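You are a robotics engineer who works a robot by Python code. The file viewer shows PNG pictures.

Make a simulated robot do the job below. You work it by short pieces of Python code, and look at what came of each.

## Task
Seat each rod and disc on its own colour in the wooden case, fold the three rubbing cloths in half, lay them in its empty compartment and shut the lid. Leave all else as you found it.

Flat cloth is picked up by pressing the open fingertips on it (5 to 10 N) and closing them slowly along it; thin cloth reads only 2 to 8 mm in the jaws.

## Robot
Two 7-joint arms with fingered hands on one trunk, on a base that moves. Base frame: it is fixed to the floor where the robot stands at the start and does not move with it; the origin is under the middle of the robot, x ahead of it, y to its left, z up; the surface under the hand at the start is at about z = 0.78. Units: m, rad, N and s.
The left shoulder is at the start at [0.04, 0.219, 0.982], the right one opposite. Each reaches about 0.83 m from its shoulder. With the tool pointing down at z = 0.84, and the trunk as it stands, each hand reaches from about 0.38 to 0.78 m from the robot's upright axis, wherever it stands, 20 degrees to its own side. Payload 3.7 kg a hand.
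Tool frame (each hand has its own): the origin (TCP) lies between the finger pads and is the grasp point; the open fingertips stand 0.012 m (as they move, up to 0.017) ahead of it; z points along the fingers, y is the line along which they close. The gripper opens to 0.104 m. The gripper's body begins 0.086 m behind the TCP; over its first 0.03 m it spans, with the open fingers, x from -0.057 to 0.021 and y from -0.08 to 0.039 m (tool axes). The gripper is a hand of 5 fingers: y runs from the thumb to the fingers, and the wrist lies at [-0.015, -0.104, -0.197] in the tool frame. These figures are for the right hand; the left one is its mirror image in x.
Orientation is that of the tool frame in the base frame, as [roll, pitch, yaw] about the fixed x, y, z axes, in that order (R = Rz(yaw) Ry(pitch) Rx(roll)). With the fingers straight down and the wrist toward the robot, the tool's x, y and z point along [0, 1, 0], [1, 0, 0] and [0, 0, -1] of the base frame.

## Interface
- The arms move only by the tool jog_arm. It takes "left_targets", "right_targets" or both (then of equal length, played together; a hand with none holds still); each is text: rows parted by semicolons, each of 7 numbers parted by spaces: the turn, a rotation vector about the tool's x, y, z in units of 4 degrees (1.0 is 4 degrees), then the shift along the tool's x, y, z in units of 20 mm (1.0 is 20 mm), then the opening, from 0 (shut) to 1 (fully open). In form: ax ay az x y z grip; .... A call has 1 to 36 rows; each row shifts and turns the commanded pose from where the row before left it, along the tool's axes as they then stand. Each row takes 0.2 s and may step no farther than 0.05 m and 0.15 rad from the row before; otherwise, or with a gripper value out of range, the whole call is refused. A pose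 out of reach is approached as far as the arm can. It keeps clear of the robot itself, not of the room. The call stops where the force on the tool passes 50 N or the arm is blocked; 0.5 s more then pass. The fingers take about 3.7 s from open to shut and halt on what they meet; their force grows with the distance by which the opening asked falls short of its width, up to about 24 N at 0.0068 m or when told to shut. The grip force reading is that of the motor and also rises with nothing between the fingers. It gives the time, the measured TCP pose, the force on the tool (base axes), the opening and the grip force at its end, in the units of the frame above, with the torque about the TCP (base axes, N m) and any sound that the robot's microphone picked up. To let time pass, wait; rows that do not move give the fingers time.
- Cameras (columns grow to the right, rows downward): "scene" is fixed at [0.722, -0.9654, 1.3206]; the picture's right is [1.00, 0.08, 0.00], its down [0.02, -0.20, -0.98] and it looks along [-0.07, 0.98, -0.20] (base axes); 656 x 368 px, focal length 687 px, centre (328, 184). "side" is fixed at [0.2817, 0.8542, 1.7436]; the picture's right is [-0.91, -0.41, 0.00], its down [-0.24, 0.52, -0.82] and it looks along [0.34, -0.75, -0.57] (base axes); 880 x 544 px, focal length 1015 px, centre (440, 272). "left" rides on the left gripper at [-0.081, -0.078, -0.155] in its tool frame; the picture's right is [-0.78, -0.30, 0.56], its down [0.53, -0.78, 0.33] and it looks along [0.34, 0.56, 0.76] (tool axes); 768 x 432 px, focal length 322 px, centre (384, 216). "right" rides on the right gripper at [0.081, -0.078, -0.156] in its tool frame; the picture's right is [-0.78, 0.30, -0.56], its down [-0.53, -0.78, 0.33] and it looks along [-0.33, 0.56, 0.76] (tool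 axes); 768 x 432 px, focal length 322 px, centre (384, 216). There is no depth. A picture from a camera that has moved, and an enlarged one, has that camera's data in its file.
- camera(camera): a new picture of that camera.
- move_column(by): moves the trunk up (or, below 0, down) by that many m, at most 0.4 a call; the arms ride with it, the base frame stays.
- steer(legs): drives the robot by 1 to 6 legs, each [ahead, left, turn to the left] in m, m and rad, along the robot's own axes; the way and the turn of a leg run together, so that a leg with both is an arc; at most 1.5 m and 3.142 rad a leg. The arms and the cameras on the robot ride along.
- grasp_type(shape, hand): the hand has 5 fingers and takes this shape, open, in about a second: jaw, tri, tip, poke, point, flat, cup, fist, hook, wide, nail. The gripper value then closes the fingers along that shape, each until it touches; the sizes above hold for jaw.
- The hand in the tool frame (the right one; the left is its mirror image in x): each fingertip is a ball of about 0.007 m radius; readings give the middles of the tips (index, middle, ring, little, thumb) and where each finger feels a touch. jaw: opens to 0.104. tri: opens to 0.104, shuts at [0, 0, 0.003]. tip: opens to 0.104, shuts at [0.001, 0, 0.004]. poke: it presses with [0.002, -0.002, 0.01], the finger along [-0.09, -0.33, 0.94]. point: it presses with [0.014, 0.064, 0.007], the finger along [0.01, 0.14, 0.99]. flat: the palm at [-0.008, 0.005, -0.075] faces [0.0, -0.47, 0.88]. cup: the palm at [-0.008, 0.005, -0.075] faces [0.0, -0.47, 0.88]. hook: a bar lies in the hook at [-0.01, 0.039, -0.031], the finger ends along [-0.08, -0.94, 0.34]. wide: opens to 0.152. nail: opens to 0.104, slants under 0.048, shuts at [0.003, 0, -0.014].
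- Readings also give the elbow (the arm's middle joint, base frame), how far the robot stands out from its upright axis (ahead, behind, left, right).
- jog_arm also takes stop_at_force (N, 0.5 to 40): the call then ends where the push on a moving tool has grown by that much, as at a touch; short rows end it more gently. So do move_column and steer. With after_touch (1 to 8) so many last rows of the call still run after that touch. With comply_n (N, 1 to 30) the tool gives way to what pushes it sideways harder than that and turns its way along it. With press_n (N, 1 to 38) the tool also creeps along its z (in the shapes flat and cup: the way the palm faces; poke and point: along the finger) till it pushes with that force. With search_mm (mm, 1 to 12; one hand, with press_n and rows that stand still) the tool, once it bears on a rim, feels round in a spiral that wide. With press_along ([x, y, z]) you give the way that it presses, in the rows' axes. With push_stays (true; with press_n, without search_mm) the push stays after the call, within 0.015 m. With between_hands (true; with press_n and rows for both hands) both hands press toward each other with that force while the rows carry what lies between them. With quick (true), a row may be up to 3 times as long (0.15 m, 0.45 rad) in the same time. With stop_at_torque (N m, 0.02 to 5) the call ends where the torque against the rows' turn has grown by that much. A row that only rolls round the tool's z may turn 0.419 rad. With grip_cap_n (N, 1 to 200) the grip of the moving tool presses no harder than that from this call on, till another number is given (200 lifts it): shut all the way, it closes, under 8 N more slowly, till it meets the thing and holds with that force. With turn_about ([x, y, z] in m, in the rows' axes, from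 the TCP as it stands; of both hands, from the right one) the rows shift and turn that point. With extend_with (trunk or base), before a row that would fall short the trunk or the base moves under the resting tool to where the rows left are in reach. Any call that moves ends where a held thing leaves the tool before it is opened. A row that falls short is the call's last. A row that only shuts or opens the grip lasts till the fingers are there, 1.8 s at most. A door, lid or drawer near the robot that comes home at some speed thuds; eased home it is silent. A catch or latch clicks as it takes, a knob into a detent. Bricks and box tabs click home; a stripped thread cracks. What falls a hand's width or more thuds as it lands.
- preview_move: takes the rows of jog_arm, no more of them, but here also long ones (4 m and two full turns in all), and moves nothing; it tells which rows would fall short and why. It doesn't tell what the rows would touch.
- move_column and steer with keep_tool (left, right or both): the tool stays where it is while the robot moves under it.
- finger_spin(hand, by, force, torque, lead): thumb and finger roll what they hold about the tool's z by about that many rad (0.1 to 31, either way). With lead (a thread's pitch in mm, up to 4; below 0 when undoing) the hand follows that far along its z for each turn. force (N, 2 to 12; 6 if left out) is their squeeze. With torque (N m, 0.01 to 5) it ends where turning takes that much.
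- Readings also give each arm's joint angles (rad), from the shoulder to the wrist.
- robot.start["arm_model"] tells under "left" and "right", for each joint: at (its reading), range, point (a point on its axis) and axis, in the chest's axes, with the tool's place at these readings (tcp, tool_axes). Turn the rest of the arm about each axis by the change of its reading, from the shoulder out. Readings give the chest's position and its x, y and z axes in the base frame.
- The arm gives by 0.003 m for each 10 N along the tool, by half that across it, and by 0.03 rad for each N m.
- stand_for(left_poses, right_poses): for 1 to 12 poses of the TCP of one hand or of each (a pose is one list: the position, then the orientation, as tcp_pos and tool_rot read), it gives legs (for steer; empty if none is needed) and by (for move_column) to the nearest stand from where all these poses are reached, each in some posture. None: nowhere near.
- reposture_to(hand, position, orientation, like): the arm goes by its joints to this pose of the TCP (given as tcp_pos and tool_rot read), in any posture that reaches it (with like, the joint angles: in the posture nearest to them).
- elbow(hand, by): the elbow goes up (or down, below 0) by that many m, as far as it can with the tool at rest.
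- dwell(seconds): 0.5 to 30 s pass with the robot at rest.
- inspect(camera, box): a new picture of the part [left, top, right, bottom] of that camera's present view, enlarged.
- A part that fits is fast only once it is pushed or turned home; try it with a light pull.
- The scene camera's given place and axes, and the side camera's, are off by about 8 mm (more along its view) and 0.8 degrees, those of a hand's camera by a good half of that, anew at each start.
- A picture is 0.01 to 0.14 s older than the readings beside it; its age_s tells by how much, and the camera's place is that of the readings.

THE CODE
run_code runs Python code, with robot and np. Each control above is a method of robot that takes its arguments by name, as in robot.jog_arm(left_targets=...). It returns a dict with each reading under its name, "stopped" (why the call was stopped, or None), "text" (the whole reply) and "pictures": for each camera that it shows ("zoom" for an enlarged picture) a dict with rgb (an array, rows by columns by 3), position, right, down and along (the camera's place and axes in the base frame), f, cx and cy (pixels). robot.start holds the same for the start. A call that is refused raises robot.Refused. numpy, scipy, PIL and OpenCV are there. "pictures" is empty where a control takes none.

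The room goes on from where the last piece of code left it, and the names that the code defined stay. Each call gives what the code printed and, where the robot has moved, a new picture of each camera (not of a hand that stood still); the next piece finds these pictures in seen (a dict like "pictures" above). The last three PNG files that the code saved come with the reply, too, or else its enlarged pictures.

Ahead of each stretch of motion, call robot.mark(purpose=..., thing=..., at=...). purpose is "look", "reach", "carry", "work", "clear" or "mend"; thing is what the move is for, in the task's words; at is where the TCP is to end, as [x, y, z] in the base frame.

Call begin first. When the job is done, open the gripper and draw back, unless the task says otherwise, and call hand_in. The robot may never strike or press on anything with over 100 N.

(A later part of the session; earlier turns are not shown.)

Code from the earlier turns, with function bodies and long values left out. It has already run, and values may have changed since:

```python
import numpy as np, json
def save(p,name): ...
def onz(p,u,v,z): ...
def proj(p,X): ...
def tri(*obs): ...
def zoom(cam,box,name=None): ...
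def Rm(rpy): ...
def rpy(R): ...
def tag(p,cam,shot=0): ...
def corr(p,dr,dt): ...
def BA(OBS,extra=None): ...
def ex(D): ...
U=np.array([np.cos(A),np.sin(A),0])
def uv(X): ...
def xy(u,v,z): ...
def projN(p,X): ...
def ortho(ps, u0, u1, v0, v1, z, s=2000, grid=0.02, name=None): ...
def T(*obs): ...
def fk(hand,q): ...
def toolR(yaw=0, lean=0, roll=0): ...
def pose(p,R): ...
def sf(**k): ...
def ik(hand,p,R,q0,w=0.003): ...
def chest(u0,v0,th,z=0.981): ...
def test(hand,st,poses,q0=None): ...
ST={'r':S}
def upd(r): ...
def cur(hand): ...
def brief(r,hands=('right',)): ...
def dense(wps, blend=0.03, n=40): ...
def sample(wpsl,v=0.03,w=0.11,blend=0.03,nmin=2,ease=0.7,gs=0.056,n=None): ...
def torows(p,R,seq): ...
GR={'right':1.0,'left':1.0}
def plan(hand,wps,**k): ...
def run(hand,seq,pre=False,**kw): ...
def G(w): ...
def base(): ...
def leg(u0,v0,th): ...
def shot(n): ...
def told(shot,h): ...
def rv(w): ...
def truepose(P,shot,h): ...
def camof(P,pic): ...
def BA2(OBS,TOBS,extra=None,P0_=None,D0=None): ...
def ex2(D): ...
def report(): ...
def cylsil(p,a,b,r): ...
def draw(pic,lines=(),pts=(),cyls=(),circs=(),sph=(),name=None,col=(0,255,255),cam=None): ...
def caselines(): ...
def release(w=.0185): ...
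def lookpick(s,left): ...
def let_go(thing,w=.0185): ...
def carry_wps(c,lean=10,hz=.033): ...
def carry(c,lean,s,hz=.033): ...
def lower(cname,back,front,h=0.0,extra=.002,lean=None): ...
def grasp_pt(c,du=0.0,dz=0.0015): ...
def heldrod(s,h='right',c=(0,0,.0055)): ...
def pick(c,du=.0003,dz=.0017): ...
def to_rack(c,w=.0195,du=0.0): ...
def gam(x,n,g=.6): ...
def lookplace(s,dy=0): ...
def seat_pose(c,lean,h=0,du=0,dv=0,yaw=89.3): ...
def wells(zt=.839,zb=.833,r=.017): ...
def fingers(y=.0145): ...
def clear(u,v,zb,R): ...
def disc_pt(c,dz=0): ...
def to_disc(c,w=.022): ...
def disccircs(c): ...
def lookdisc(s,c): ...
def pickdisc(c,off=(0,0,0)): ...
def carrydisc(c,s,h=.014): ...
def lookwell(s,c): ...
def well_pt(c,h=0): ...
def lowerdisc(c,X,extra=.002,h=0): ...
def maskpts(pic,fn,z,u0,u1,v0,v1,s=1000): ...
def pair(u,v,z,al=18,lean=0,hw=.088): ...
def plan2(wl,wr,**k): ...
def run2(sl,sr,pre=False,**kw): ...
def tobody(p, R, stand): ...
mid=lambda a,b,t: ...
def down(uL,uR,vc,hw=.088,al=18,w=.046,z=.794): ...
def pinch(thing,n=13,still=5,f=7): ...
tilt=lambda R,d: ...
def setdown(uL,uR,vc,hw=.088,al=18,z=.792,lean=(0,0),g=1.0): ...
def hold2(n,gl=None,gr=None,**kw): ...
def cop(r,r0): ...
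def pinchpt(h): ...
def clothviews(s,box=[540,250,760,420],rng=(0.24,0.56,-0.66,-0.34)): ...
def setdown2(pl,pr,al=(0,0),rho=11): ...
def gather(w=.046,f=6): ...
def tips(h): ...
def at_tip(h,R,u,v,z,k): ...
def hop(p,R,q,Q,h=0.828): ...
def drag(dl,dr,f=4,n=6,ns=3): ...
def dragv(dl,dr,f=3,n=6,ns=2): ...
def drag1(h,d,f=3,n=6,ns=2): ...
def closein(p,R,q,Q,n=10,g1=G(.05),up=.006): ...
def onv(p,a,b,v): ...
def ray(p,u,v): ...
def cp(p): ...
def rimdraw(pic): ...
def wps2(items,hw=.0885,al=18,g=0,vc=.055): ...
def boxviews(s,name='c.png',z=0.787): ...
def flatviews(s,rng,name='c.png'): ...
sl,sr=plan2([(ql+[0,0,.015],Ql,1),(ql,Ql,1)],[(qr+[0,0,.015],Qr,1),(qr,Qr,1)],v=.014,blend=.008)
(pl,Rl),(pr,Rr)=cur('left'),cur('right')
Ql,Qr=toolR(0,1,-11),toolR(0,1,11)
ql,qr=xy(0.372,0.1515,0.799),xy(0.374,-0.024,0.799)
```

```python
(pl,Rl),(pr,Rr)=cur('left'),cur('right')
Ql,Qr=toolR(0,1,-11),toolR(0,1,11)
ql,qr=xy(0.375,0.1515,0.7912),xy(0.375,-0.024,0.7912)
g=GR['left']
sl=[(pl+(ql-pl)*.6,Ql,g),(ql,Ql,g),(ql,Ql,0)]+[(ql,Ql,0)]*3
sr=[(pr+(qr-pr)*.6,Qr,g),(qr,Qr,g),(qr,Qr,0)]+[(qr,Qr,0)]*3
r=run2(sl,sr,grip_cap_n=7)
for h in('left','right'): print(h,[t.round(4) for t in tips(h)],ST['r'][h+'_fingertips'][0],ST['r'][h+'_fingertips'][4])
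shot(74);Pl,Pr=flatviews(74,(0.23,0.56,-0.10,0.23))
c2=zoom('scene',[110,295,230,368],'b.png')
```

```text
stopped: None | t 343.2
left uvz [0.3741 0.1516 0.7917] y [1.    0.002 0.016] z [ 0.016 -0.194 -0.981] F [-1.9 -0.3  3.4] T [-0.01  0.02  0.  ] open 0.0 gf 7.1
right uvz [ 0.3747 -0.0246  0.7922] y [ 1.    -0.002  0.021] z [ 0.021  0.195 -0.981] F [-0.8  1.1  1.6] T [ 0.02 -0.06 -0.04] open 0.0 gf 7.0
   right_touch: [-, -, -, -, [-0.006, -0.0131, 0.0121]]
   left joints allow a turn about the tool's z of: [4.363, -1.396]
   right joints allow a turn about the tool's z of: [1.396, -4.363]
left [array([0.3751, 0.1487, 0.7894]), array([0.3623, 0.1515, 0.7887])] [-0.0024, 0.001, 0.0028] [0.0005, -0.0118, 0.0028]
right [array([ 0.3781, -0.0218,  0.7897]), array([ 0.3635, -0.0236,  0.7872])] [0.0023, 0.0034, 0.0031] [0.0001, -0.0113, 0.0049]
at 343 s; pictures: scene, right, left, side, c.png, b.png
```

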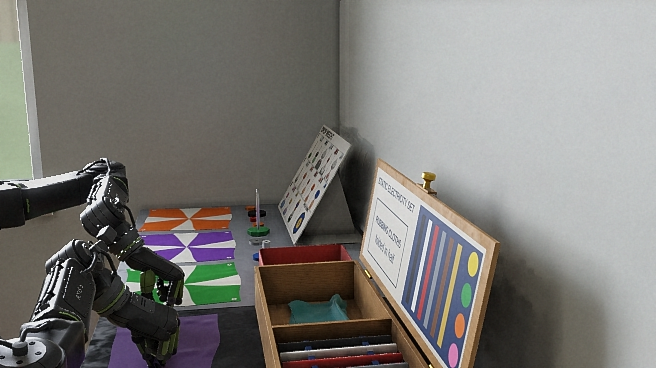

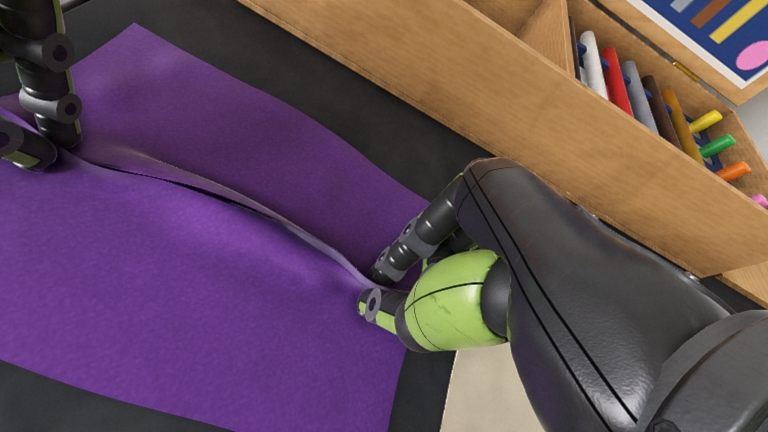

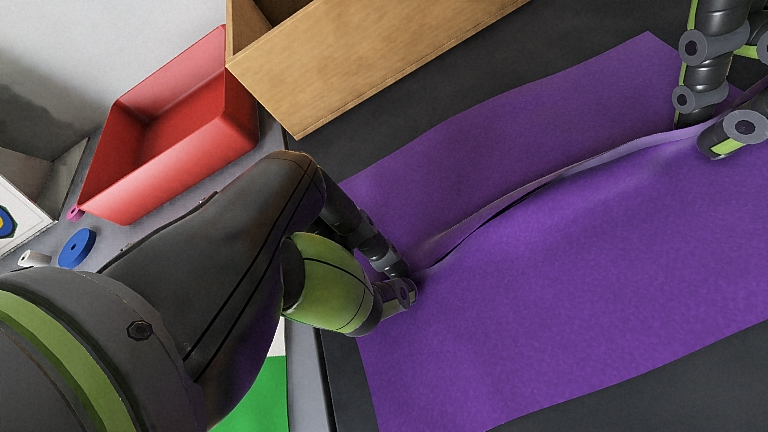

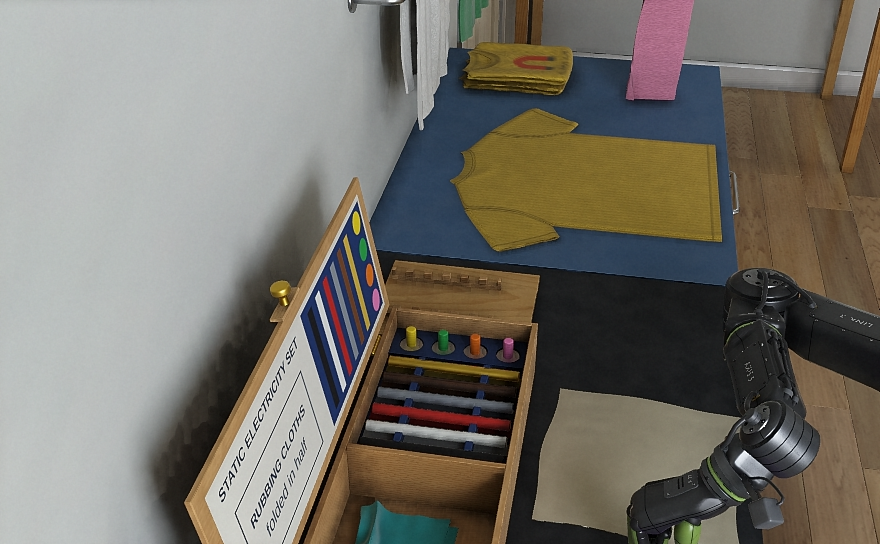

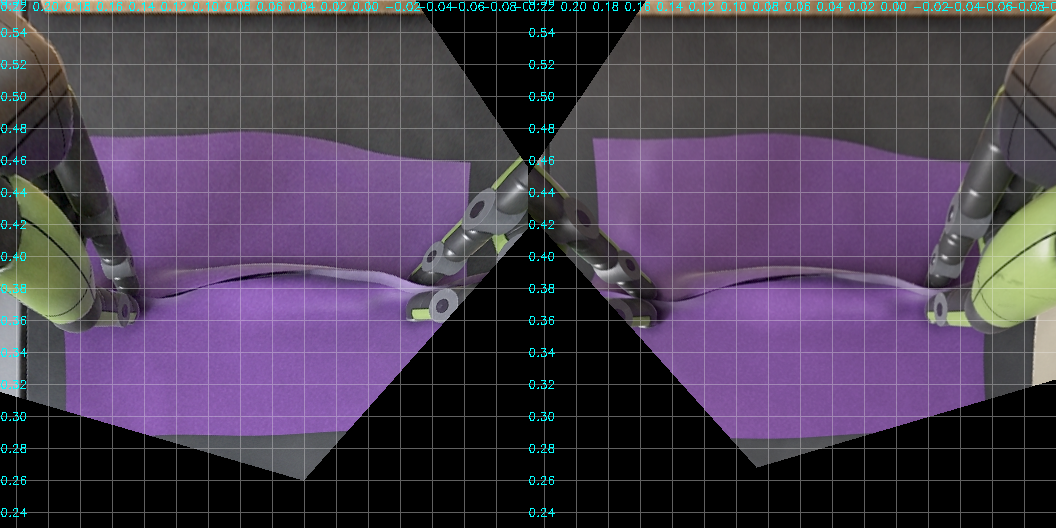

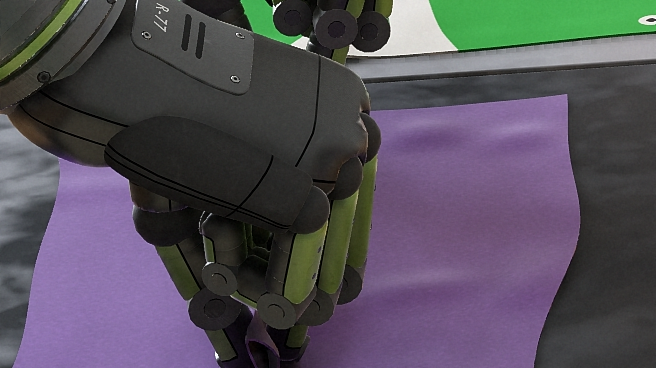

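```python
a=zoom('left',[340,225,480,305],'a.png');b=zoom('right',[0,85,150,185],'b.png');c=zoom('right',[300,235,440,315],'c.png')
gam(a['rgb'],'a.png',.6);gam(b['rgb'],'b.png',.6);gam(c['rgb'],'c.png',.6)
```

```text
at 343 s; pictures: a.png, b.png, c.png
```

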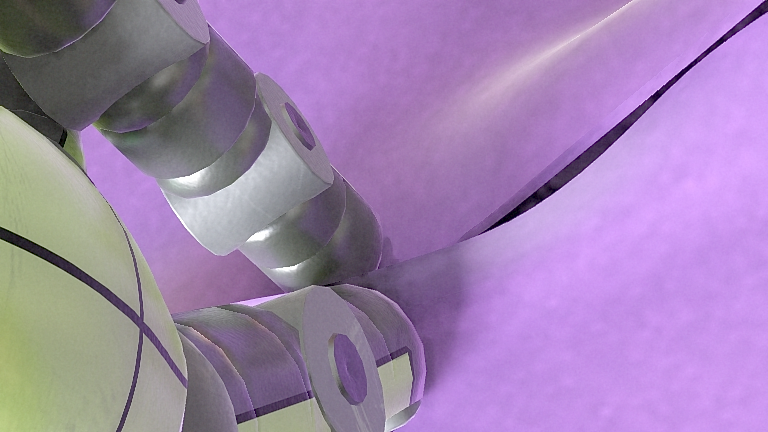

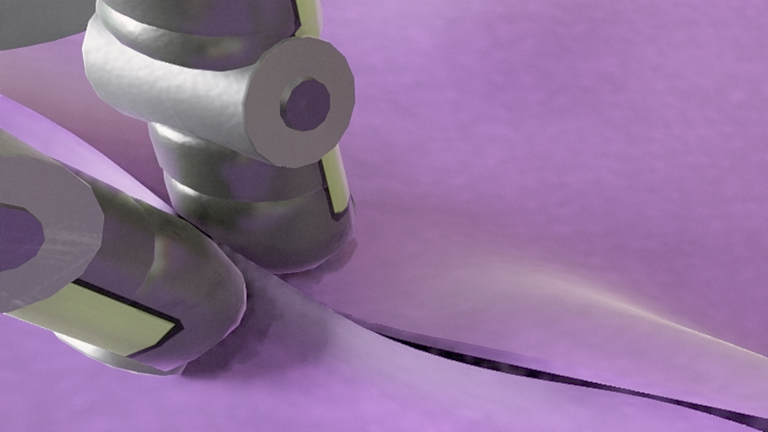

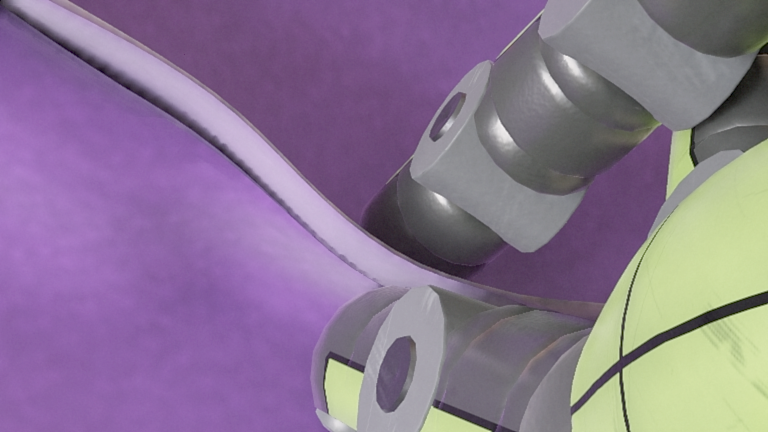

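```python
(pl,Rl),(pr,Rr)=cur('left'),cur('right')
ql,qr=xy(0.378,0.1515,0.803),pr+[0,0,.032]
robot.mark(purpose='mend',thing='purple rubbing cloth',at=list(map(float,ql)))
n=8
sl=[(pl+(ql-pl)*min(1,(i+1)/4),Ql,G(.055)*min(1,(i+1)/7)) for i in range(n)]
sr=[(pr+(qr-pr)*np.clip((i-2)/5,0,1),Qr,0) for i in range(n)]
r=run2(sl,sr)
for h in('left','right'): print(h,[t.round(4) for t in tips(h)])
shot(75);Pl,Pr=flatviews(75,(0.23,0.56,-0.10,0.23))
c2=zoom('scene',[100,285,240,368],'b.png')
```

```text
stopped: None | t 345.3
left uvz [0.379  0.1513 0.8025] y [1.    0.002 0.016] z [ 0.016 -0.193 -0.981] F [-0.5  0.   0.2] T [-0.   -0.05  0.  ] open 0.0542 gf 0.1
right uvz [ 0.3745 -0.0245  0.8237] y [ 1.    -0.002  0.021] z [ 0.021  0.193 -0.981] F [-0.6  0.5 -0.3] T [-0.04 -0.08 -0.06] open 0.0 gf 7.0
   left joints allow a turn about the tool's z of: [4.363, -1.396]
   right joints allow a turn about the tool's z of: [1.396, -4.363]
left [array([0.4128, 0.1512, 0.799 ]), array([0.3436, 0.1505, 0.7985])]
right [array([ 0.3773, -0.0213,  0.8205]), array([ 0.3635, -0.0236,  0.8204])]
at 346 s; pictures: scene, right, left, side, c.png, b.png
```

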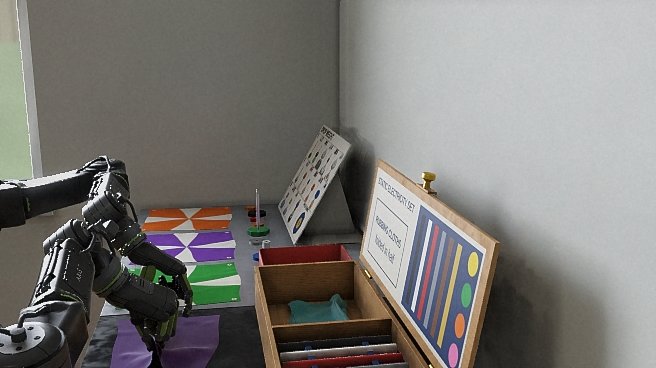

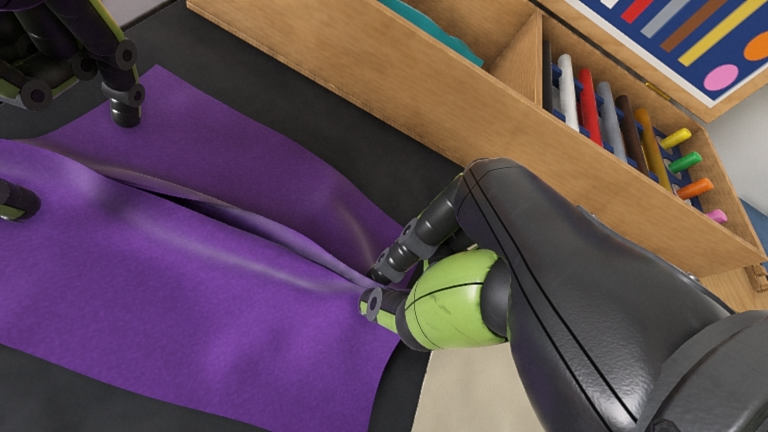

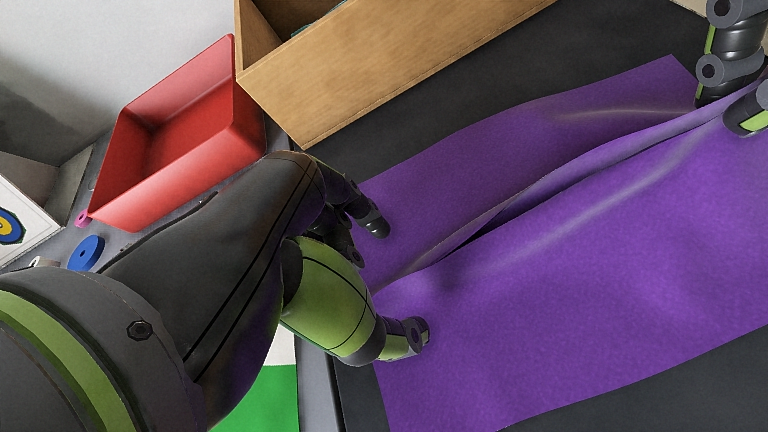

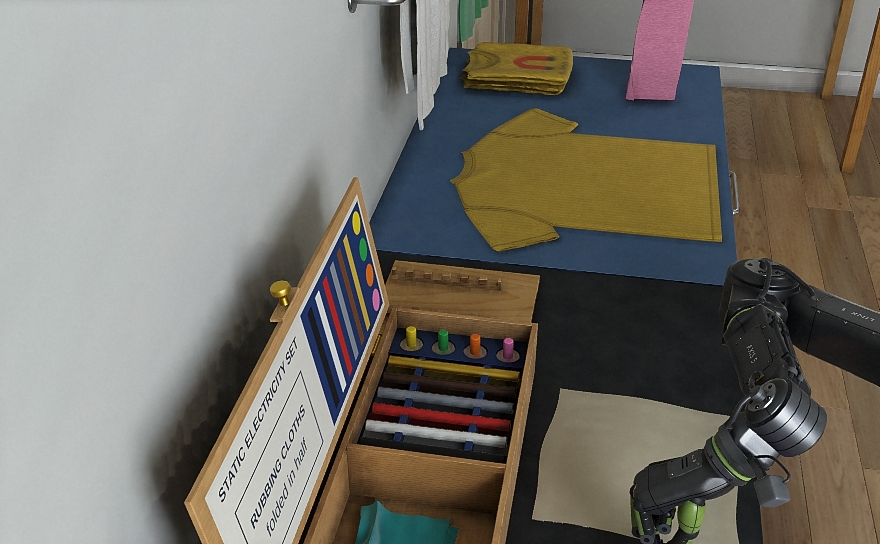

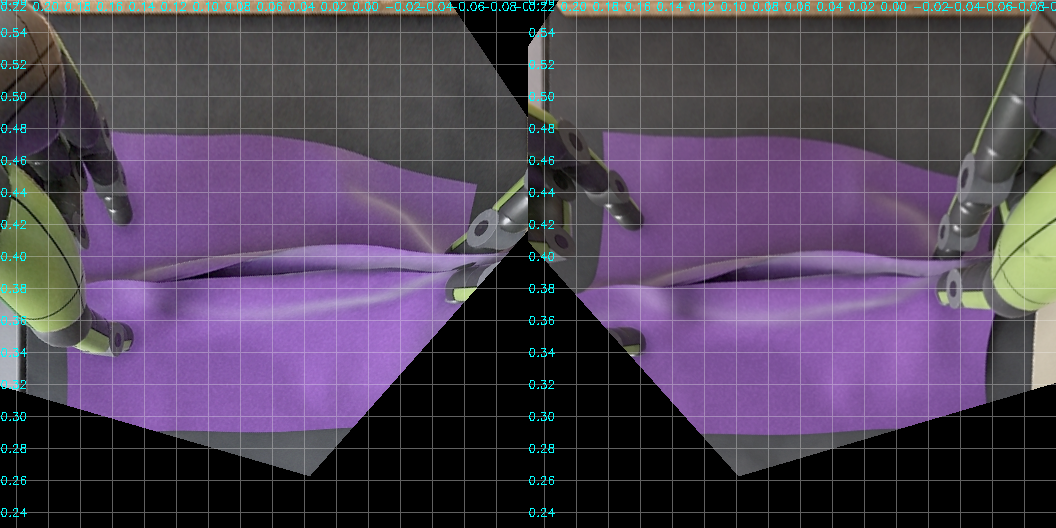

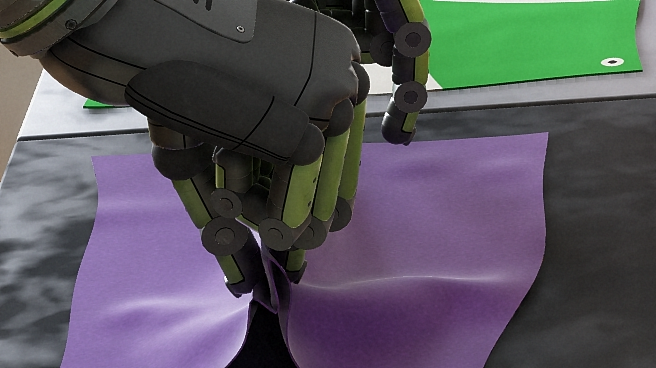

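```python
a=zoom('left',[340,190,560,350],'a.png');b=zoom('right',[0,90,240,240],'b.png')
gam(a['rgb'],'a.png',.7);gam(b['rgb'],'b.png',.7)
```

```text
at 346 s; pictures: a.png, b.png
```

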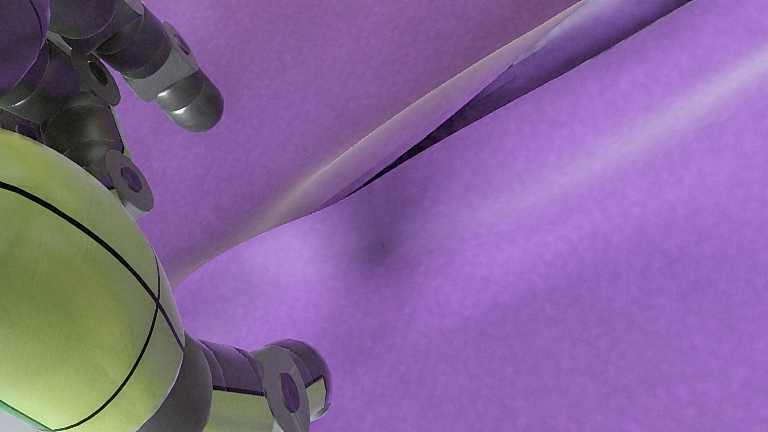

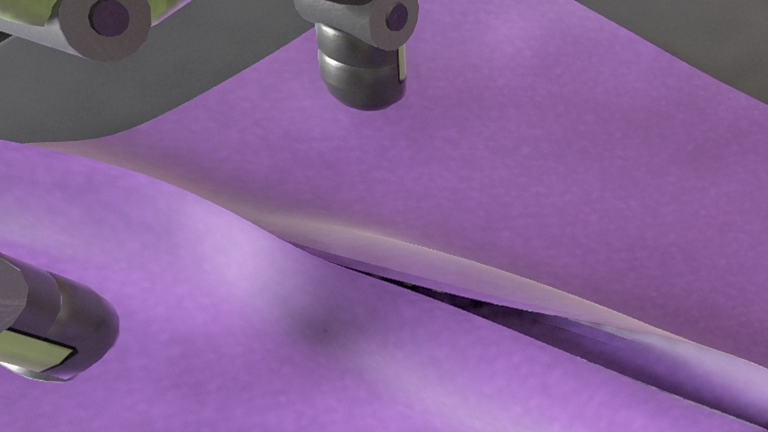

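```python
pl,Rl=cur('left')
Q=toolR(0,0,-11)
a=xy(0.384,0.146,0.801);q=xy(0.385,0.146,0.7908);q2=xy(0.389,0.146,0.7908)
g0=GR['left'];g1=G(.031)
seq=[(pl+(a-pl)*(i+1)/4,Q,g0+(g1-g0)*(i+1)/4) for i in range(4)]+[(a+(q-a)*.4,Q,g1),(a+(q-a)*.8,Q,g1),(q,Q,g1),(q+(q2-q)*.5,Q,0),(q2,Q,0),(q2,Q,0),(q2,Q,0)]
r=run('left',seq,grip_cap_n=7)
print([t.round(4) for t in tips('left')])
shot(76);Pl,Pr=flatviews(76,(0.23,0.56,-0.10,0.23))
a=zoom('left',[340,225,480,305],'a.png');b=zoom('right',[0,110,180,220],'b.png')
gam(a['rgb'],'a.png',.7);gam(b['rgb'],'b.png',.7)
```

```text
stopped: None | t 348.8
left uvz [0.3884 0.1465 0.7916] y [1.    0.001 0.004] z [ 0.004 -0.193 -0.981] F [-1.9 -0.1  3. ] T [-0.01  0.03 -0.01] open 0.0084 gf 0.1
   left_touch: [-, -, -, -, [0.0054, -0.0229, 0.0118]]
   left joints allow a turn about the tool's z of: [4.189, -1.571]
[array([0.3962, 0.1447, 0.7872]), array([0.3672, 0.1466, 0.788 ])]
at 350 s; pictures: scene, left, side, c.png, a.png, b.png
```

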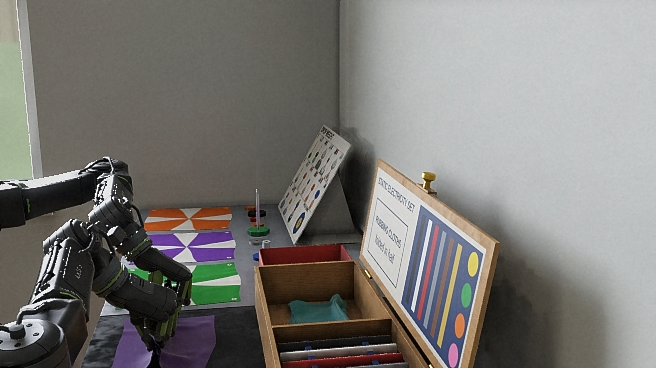

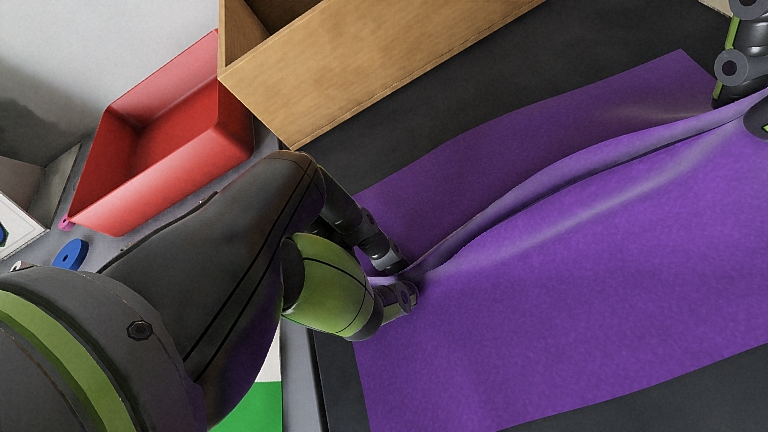

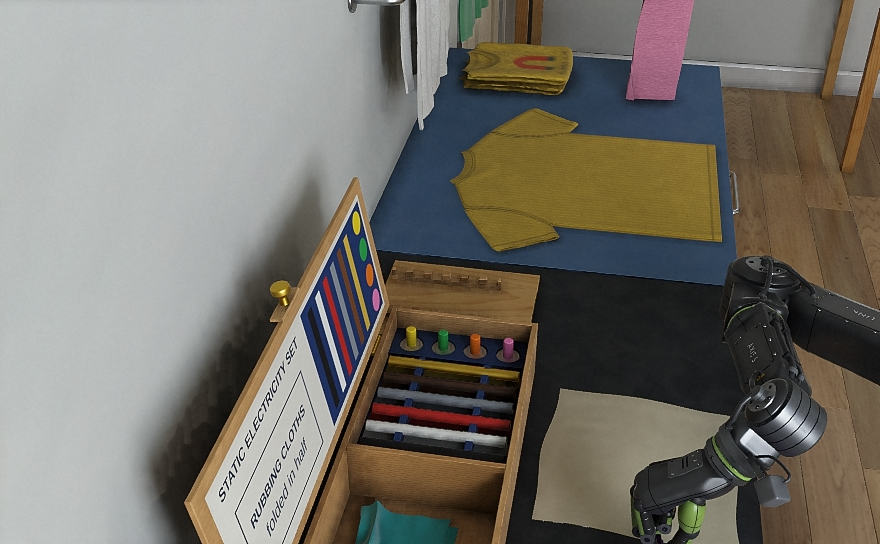

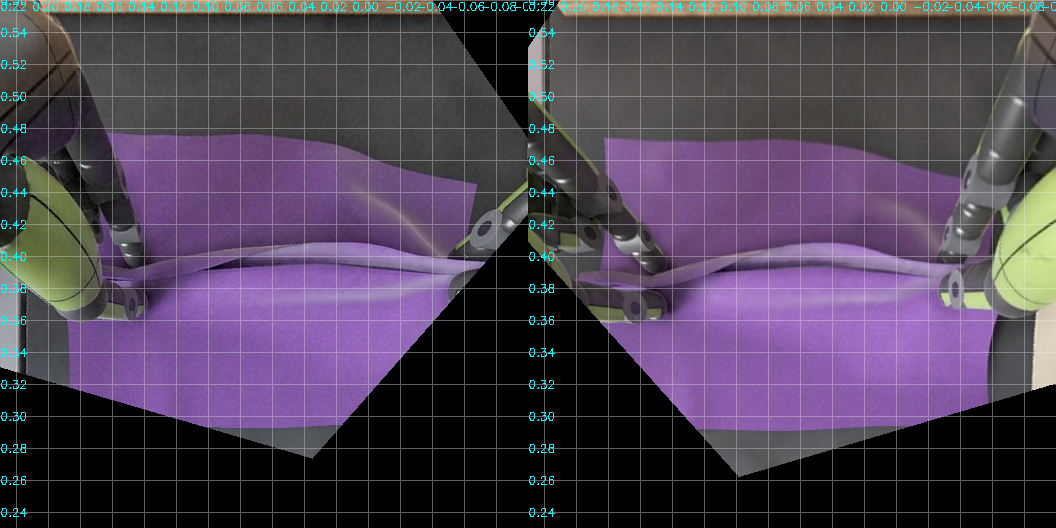

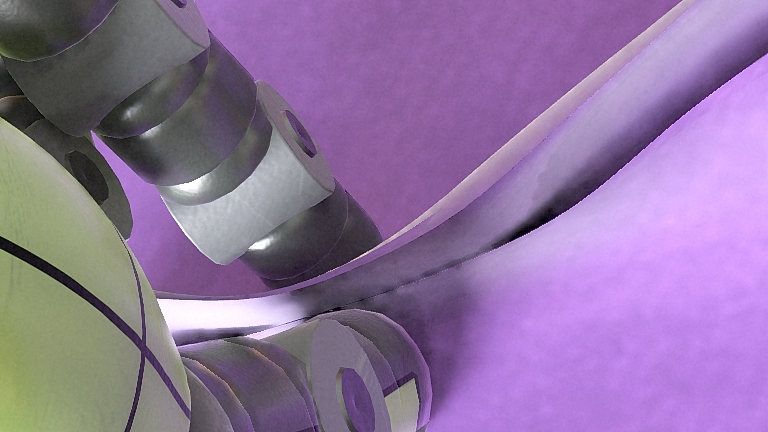

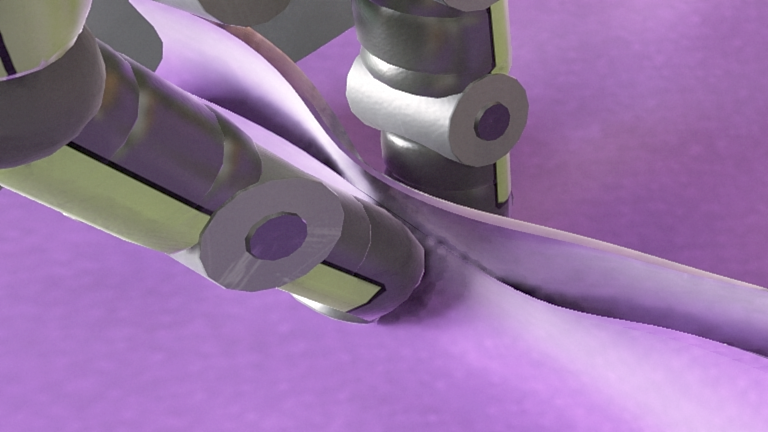

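```python
r=upd(robot.dwell(seconds=0.6));brief(r,('left','right'))
(pl,Rl),(pr,Rr)=cur('left'),cur('right')
HW=.0852
wl,wr=wps2([(.44,.97,4),(.52,.998,5),(.588,.99,5)],hw=HW)
wl=[(xy(.385,.146,.86),Rl,0)]+wl;wr=[(xy(.38,-.0245,.865),Rr,0)]+wr
robot.mark(purpose='carry',thing='purple rubbing cloth',at=list(map(float,xy(.69,.055+HW,.81))))
sl,sr=plan2(wl,wr,v=.02,w=.06,blend=.03)
r=run2(sl,sr)
shot(77)
c=zoom('scene',[160,150,440,340],'a.png')
```

```text
stopped: None | t 350.6
left uvz [0.3882 0.1467 0.7914] y [1.    0.002 0.005] z [ 0.006 -0.193 -0.981] F [-1.8  0.2  2.5] T [-0.    0.04 -0.02] open 0.0003 gf 6.9
right uvz [ 0.3742 -0.0244  0.8236] y [ 1.    -0.002  0.021] z [ 0.021  0.193 -0.981] F [-0.5  0.3 -0.5] T [-0.02 -0.09 -0.06] open 0.0 gf 6.7
stopped: None | t 355.1
left uvz [0.5885 0.138  0.9886] y [ 0.945 -0.316  0.081] z [ 0.078 -0.021 -0.997] F [-0.6 -0.2  0. ] T [-0.04 -0.06  0.  ] open 0.0002 gf 7.3
right uvz [ 0.5895 -0.0287  0.9886] y [0.947 0.311 0.081] z [ 0.077  0.023 -0.997] F [-0.6  0.7 -0.1] T [-0.03 -0.05 -0.05] open 0.0 gf 6.5
   left joints allow a turn about the tool's z of: [1.222, -1.745]
   right joints allow a turn about the tool's z of: [1.571, -1.222]
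at 355 s; pictures: scene, right, left, side, a.png
```

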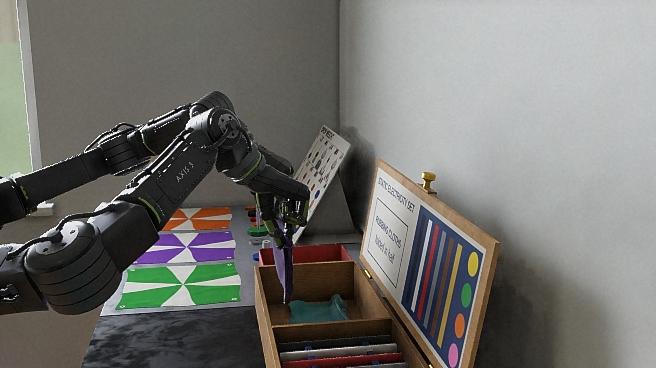

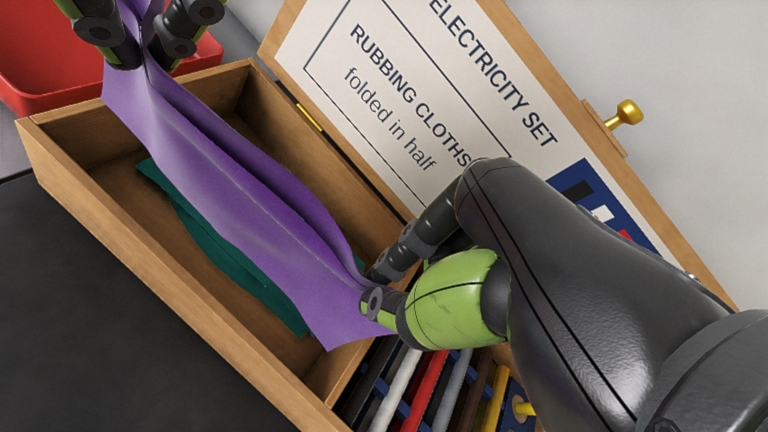

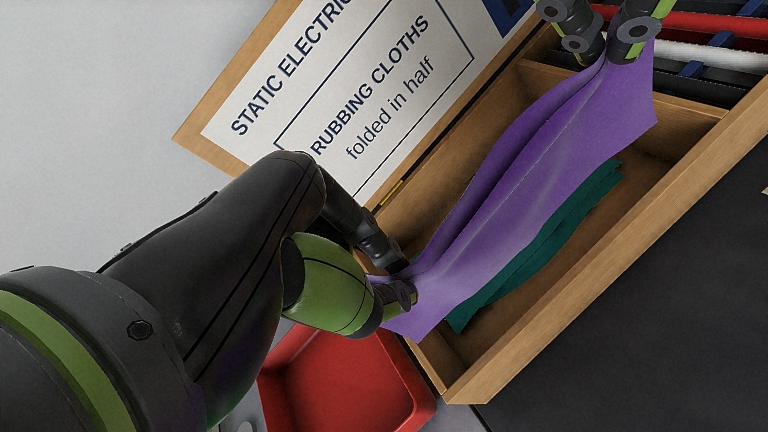

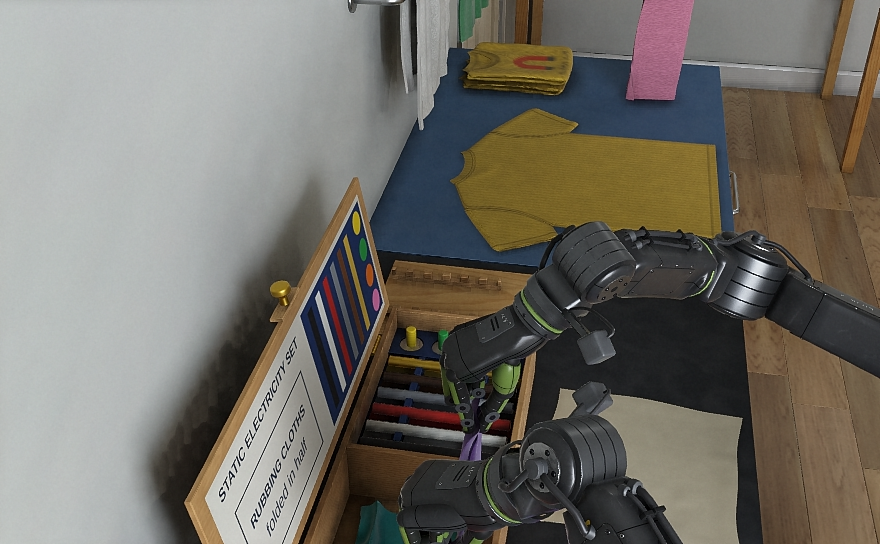

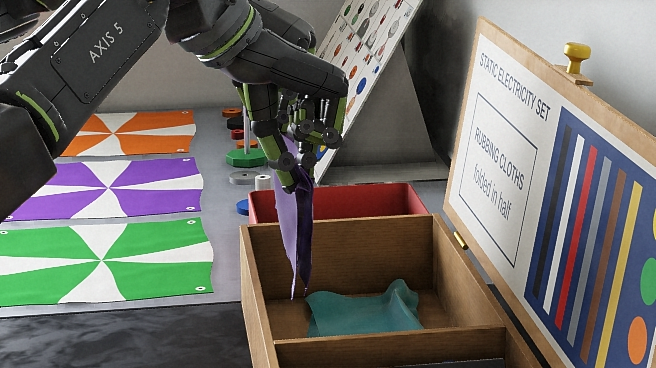

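```python
wl,wr=wps2([(.594,.905,5),(.613,.877,6),(.664,.832,11),(.689,.810,12)],hw=HW)
sl,sr=plan2(wl,wr,v=.015,w=.06,blend=.015)
r=run2(sl,sr)
shot(78);Pl,Pr=boxviews(78,z=0.79)
c=zoom('side',[330,420,500,544],'a.png')
```

```text
stopped: None | t 359.5
left uvz [0.6903 0.1398 0.8103] y [ 0.932 -0.298  0.208] z [ 0.198 -0.063 -0.978] F [-0.3 -1.5  0.4] T [-0.   -0.01  0.03] open 0.0001 gf 7.1
right uvz [ 0.6895 -0.03    0.8097] y [0.929 0.308 0.203] z [ 0.193  0.062 -0.979] F [-0.7  1.5  0. ] T [ 0.03 -0.06 -0.04] open 0.0 gf 7.2
   left joints allow a turn about the tool's z of: [0.873, -1.396]
   right joints allow a turn about the tool's z of: [1.222, -0.698]
at 360 s; pictures: scene, right, left, side, c.png, a.png
```

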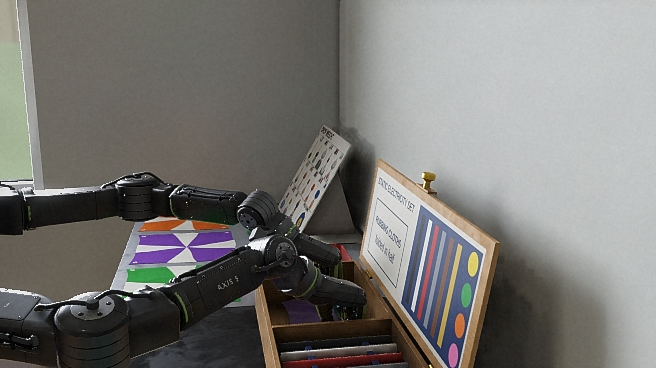

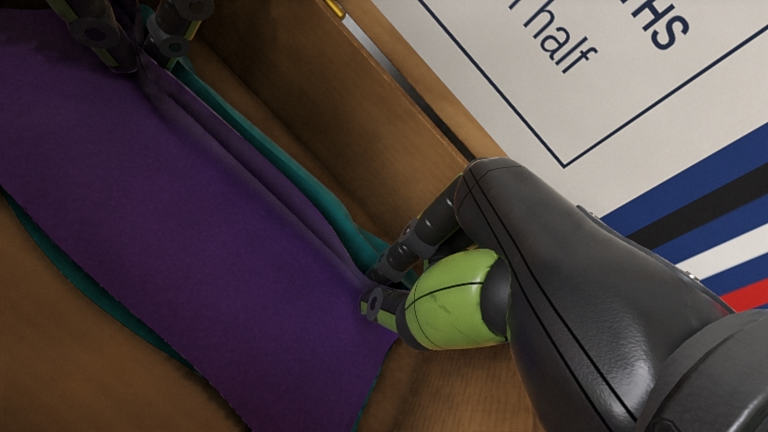

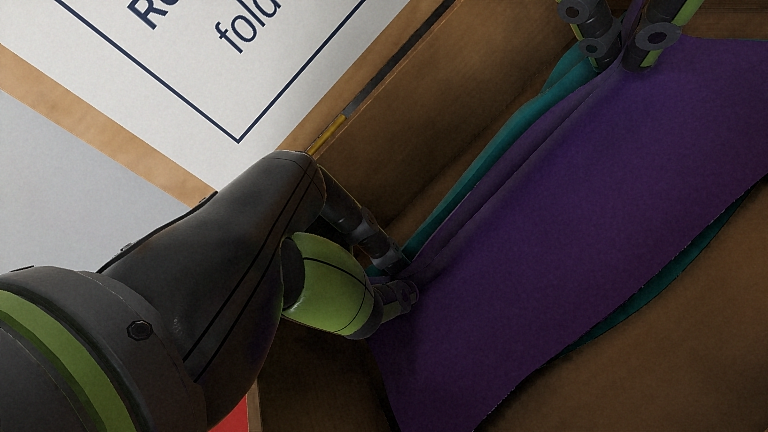

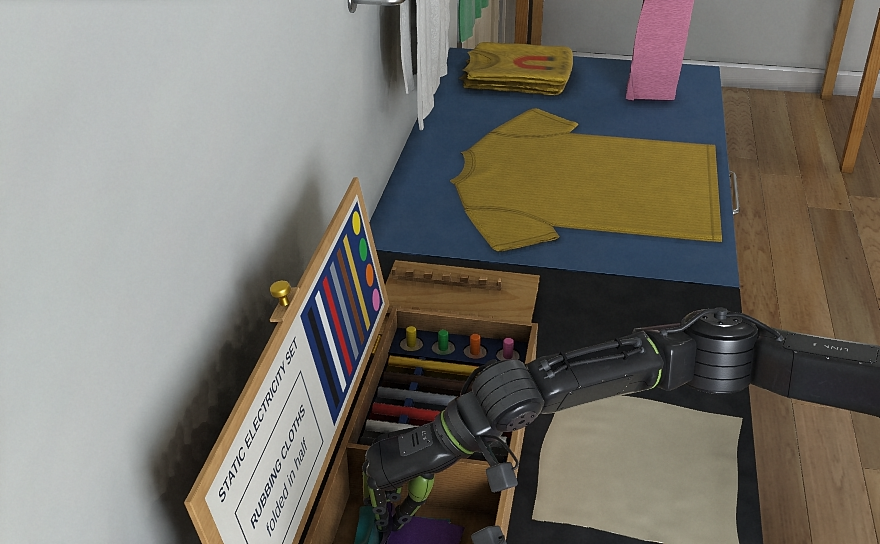

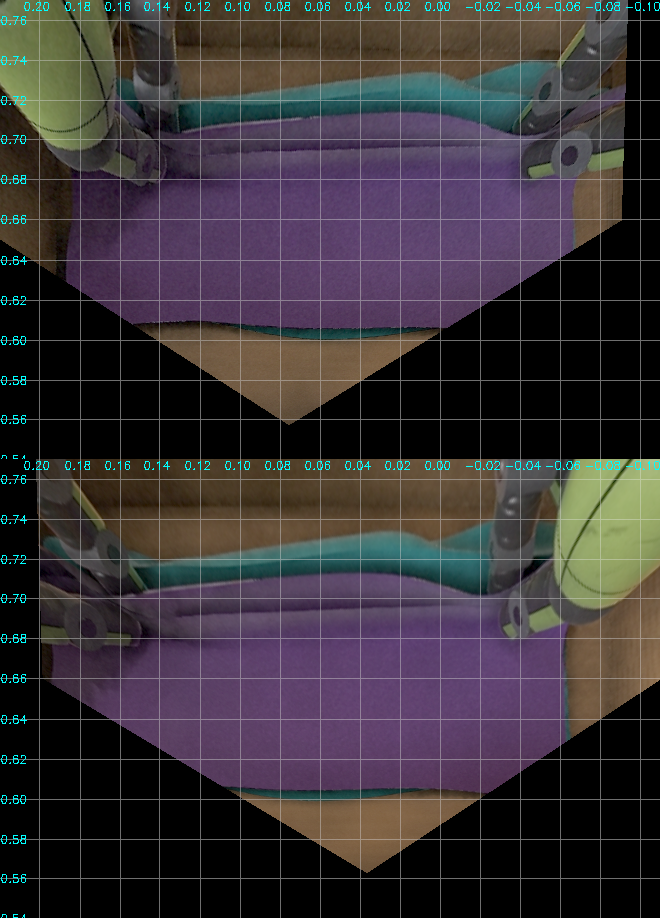

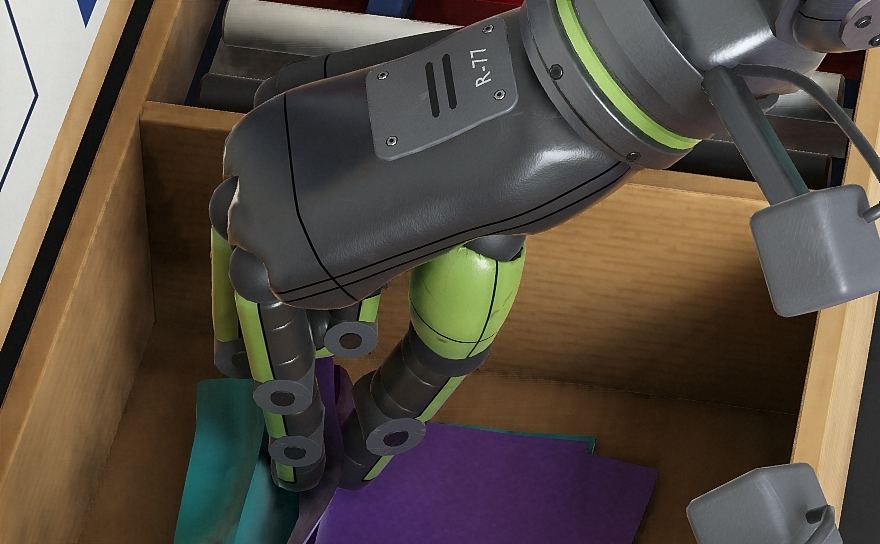

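```python
robot.mark(purpose='clear',thing='purple rubbing cloth',at=list(map(float,xy(0.70,0.14,0.90))))
wl,wr=wps2([(.701,.814,12,G(.022))],hw=HW)
sl,sr=plan2(wl,wr,v=.011,w=.06,n=5)
r=run2(sl,sr)
wl,wr=wps2([(.706,.85,12,G(.022)),(.665,.925,8,G(.03)),(.56,.935,3,G(.055))],hw=HW+.002)
Ql,Qr=toolR(0,-3.5,-11),toolR(0,-3.5,11)
ql,qr=at_tip('left',Ql,.47,.143,.87,0),at_tip('right',Qr,.46,-.033,.87,0)
wl+=[(ql,Ql,1)];wr+=[(qr,Qr,1)]
robot.mark(purpose='reach',thing='beige rubbing cloth',at=list(map(float,at_tip('left',Ql,.43,-.13,.79,0))))
sl,sr=plan2(wl,wr,v=.028,w=.08,blend=.025)
r=run2(sl,sr)
r=upd(robot.steer(legs=[leg(-0.06,-0.228,0)]));brief(r,('left','right'));print(base())
shot(79)
Pl,Pr=flatviews(79,(0.23,0.56,-0.38,-0.05))
c=zoom('side',[300,420,540,544],'a.png');c2=zoom('scene',[240,250,400,340],'b.png')
```

```text
stopped: None | t 360.9
left uvz [0.7011 0.1404 0.8139] y [ 0.932 -0.298  0.208] z [ 0.198 -0.063 -0.978] F [-0.3 -0.1  0. ] T [ 0.   -0.04  0.02] open 0.021 gf 0.1
right uvz [ 0.7012 -0.0303  0.8152] y [0.93  0.297 0.215] z [ 0.204  0.067 -0.977] F [-0.7  0.1 -0.3] T [ 0.01 -0.09 -0.04] open 0.021 gf 0.1
   left joints allow a turn about the tool's z of: [0.698, -1.222]
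   right joints allow a turn about the tool's z of: [1.222, -0.698]
stopped: None | t 364.8
left uvz [0.4107 0.1456 0.8756] y [ 0.998 -0.007 -0.058] z [-0.058 -0.189 -0.98 ] F [-0.4  0.1  0.1] T [-0.03 -0.04 -0.01] open 0.1017 gf 0.1
right uvz [ 0.4008 -0.0333  0.8762] y [ 0.998  0.    -0.059] z [-0.058  0.193 -0.979] F [-0.2  0.  -0.5] T [ 0.02 -0.06 -0.02] open 0.102 gf 0.1
   left joints allow a turn about the tool's z of: [4.014, -2.443]
   right joints allow a turn about the tool's z of: [2.443, -4.014]
stopped: None | t 366.6
left uvz [ 0.3727 -0.1301  0.8758] y [ 0.998 -0.003 -0.058] z [-0.057 -0.186 -0.981] F [-0.2 -0.1  0.5] T [ 0.    0.01 -0.02] open 0.1017 gf 0.0
right uvz [ 0.3635 -0.309   0.8763] y [ 0.998  0.003 -0.059] z [-0.059  0.194 -0.979] F [-0.8 -0.5 -0.9] T [ 0.09 -0.15 -0.04] open 0.102 gf 0.1
(array([-0.06508218, -0.23051575]), np.float64(0.2520575397313331))
at 367 s; pictures: scene, right, left, side, c.png, a.png, b.png
```

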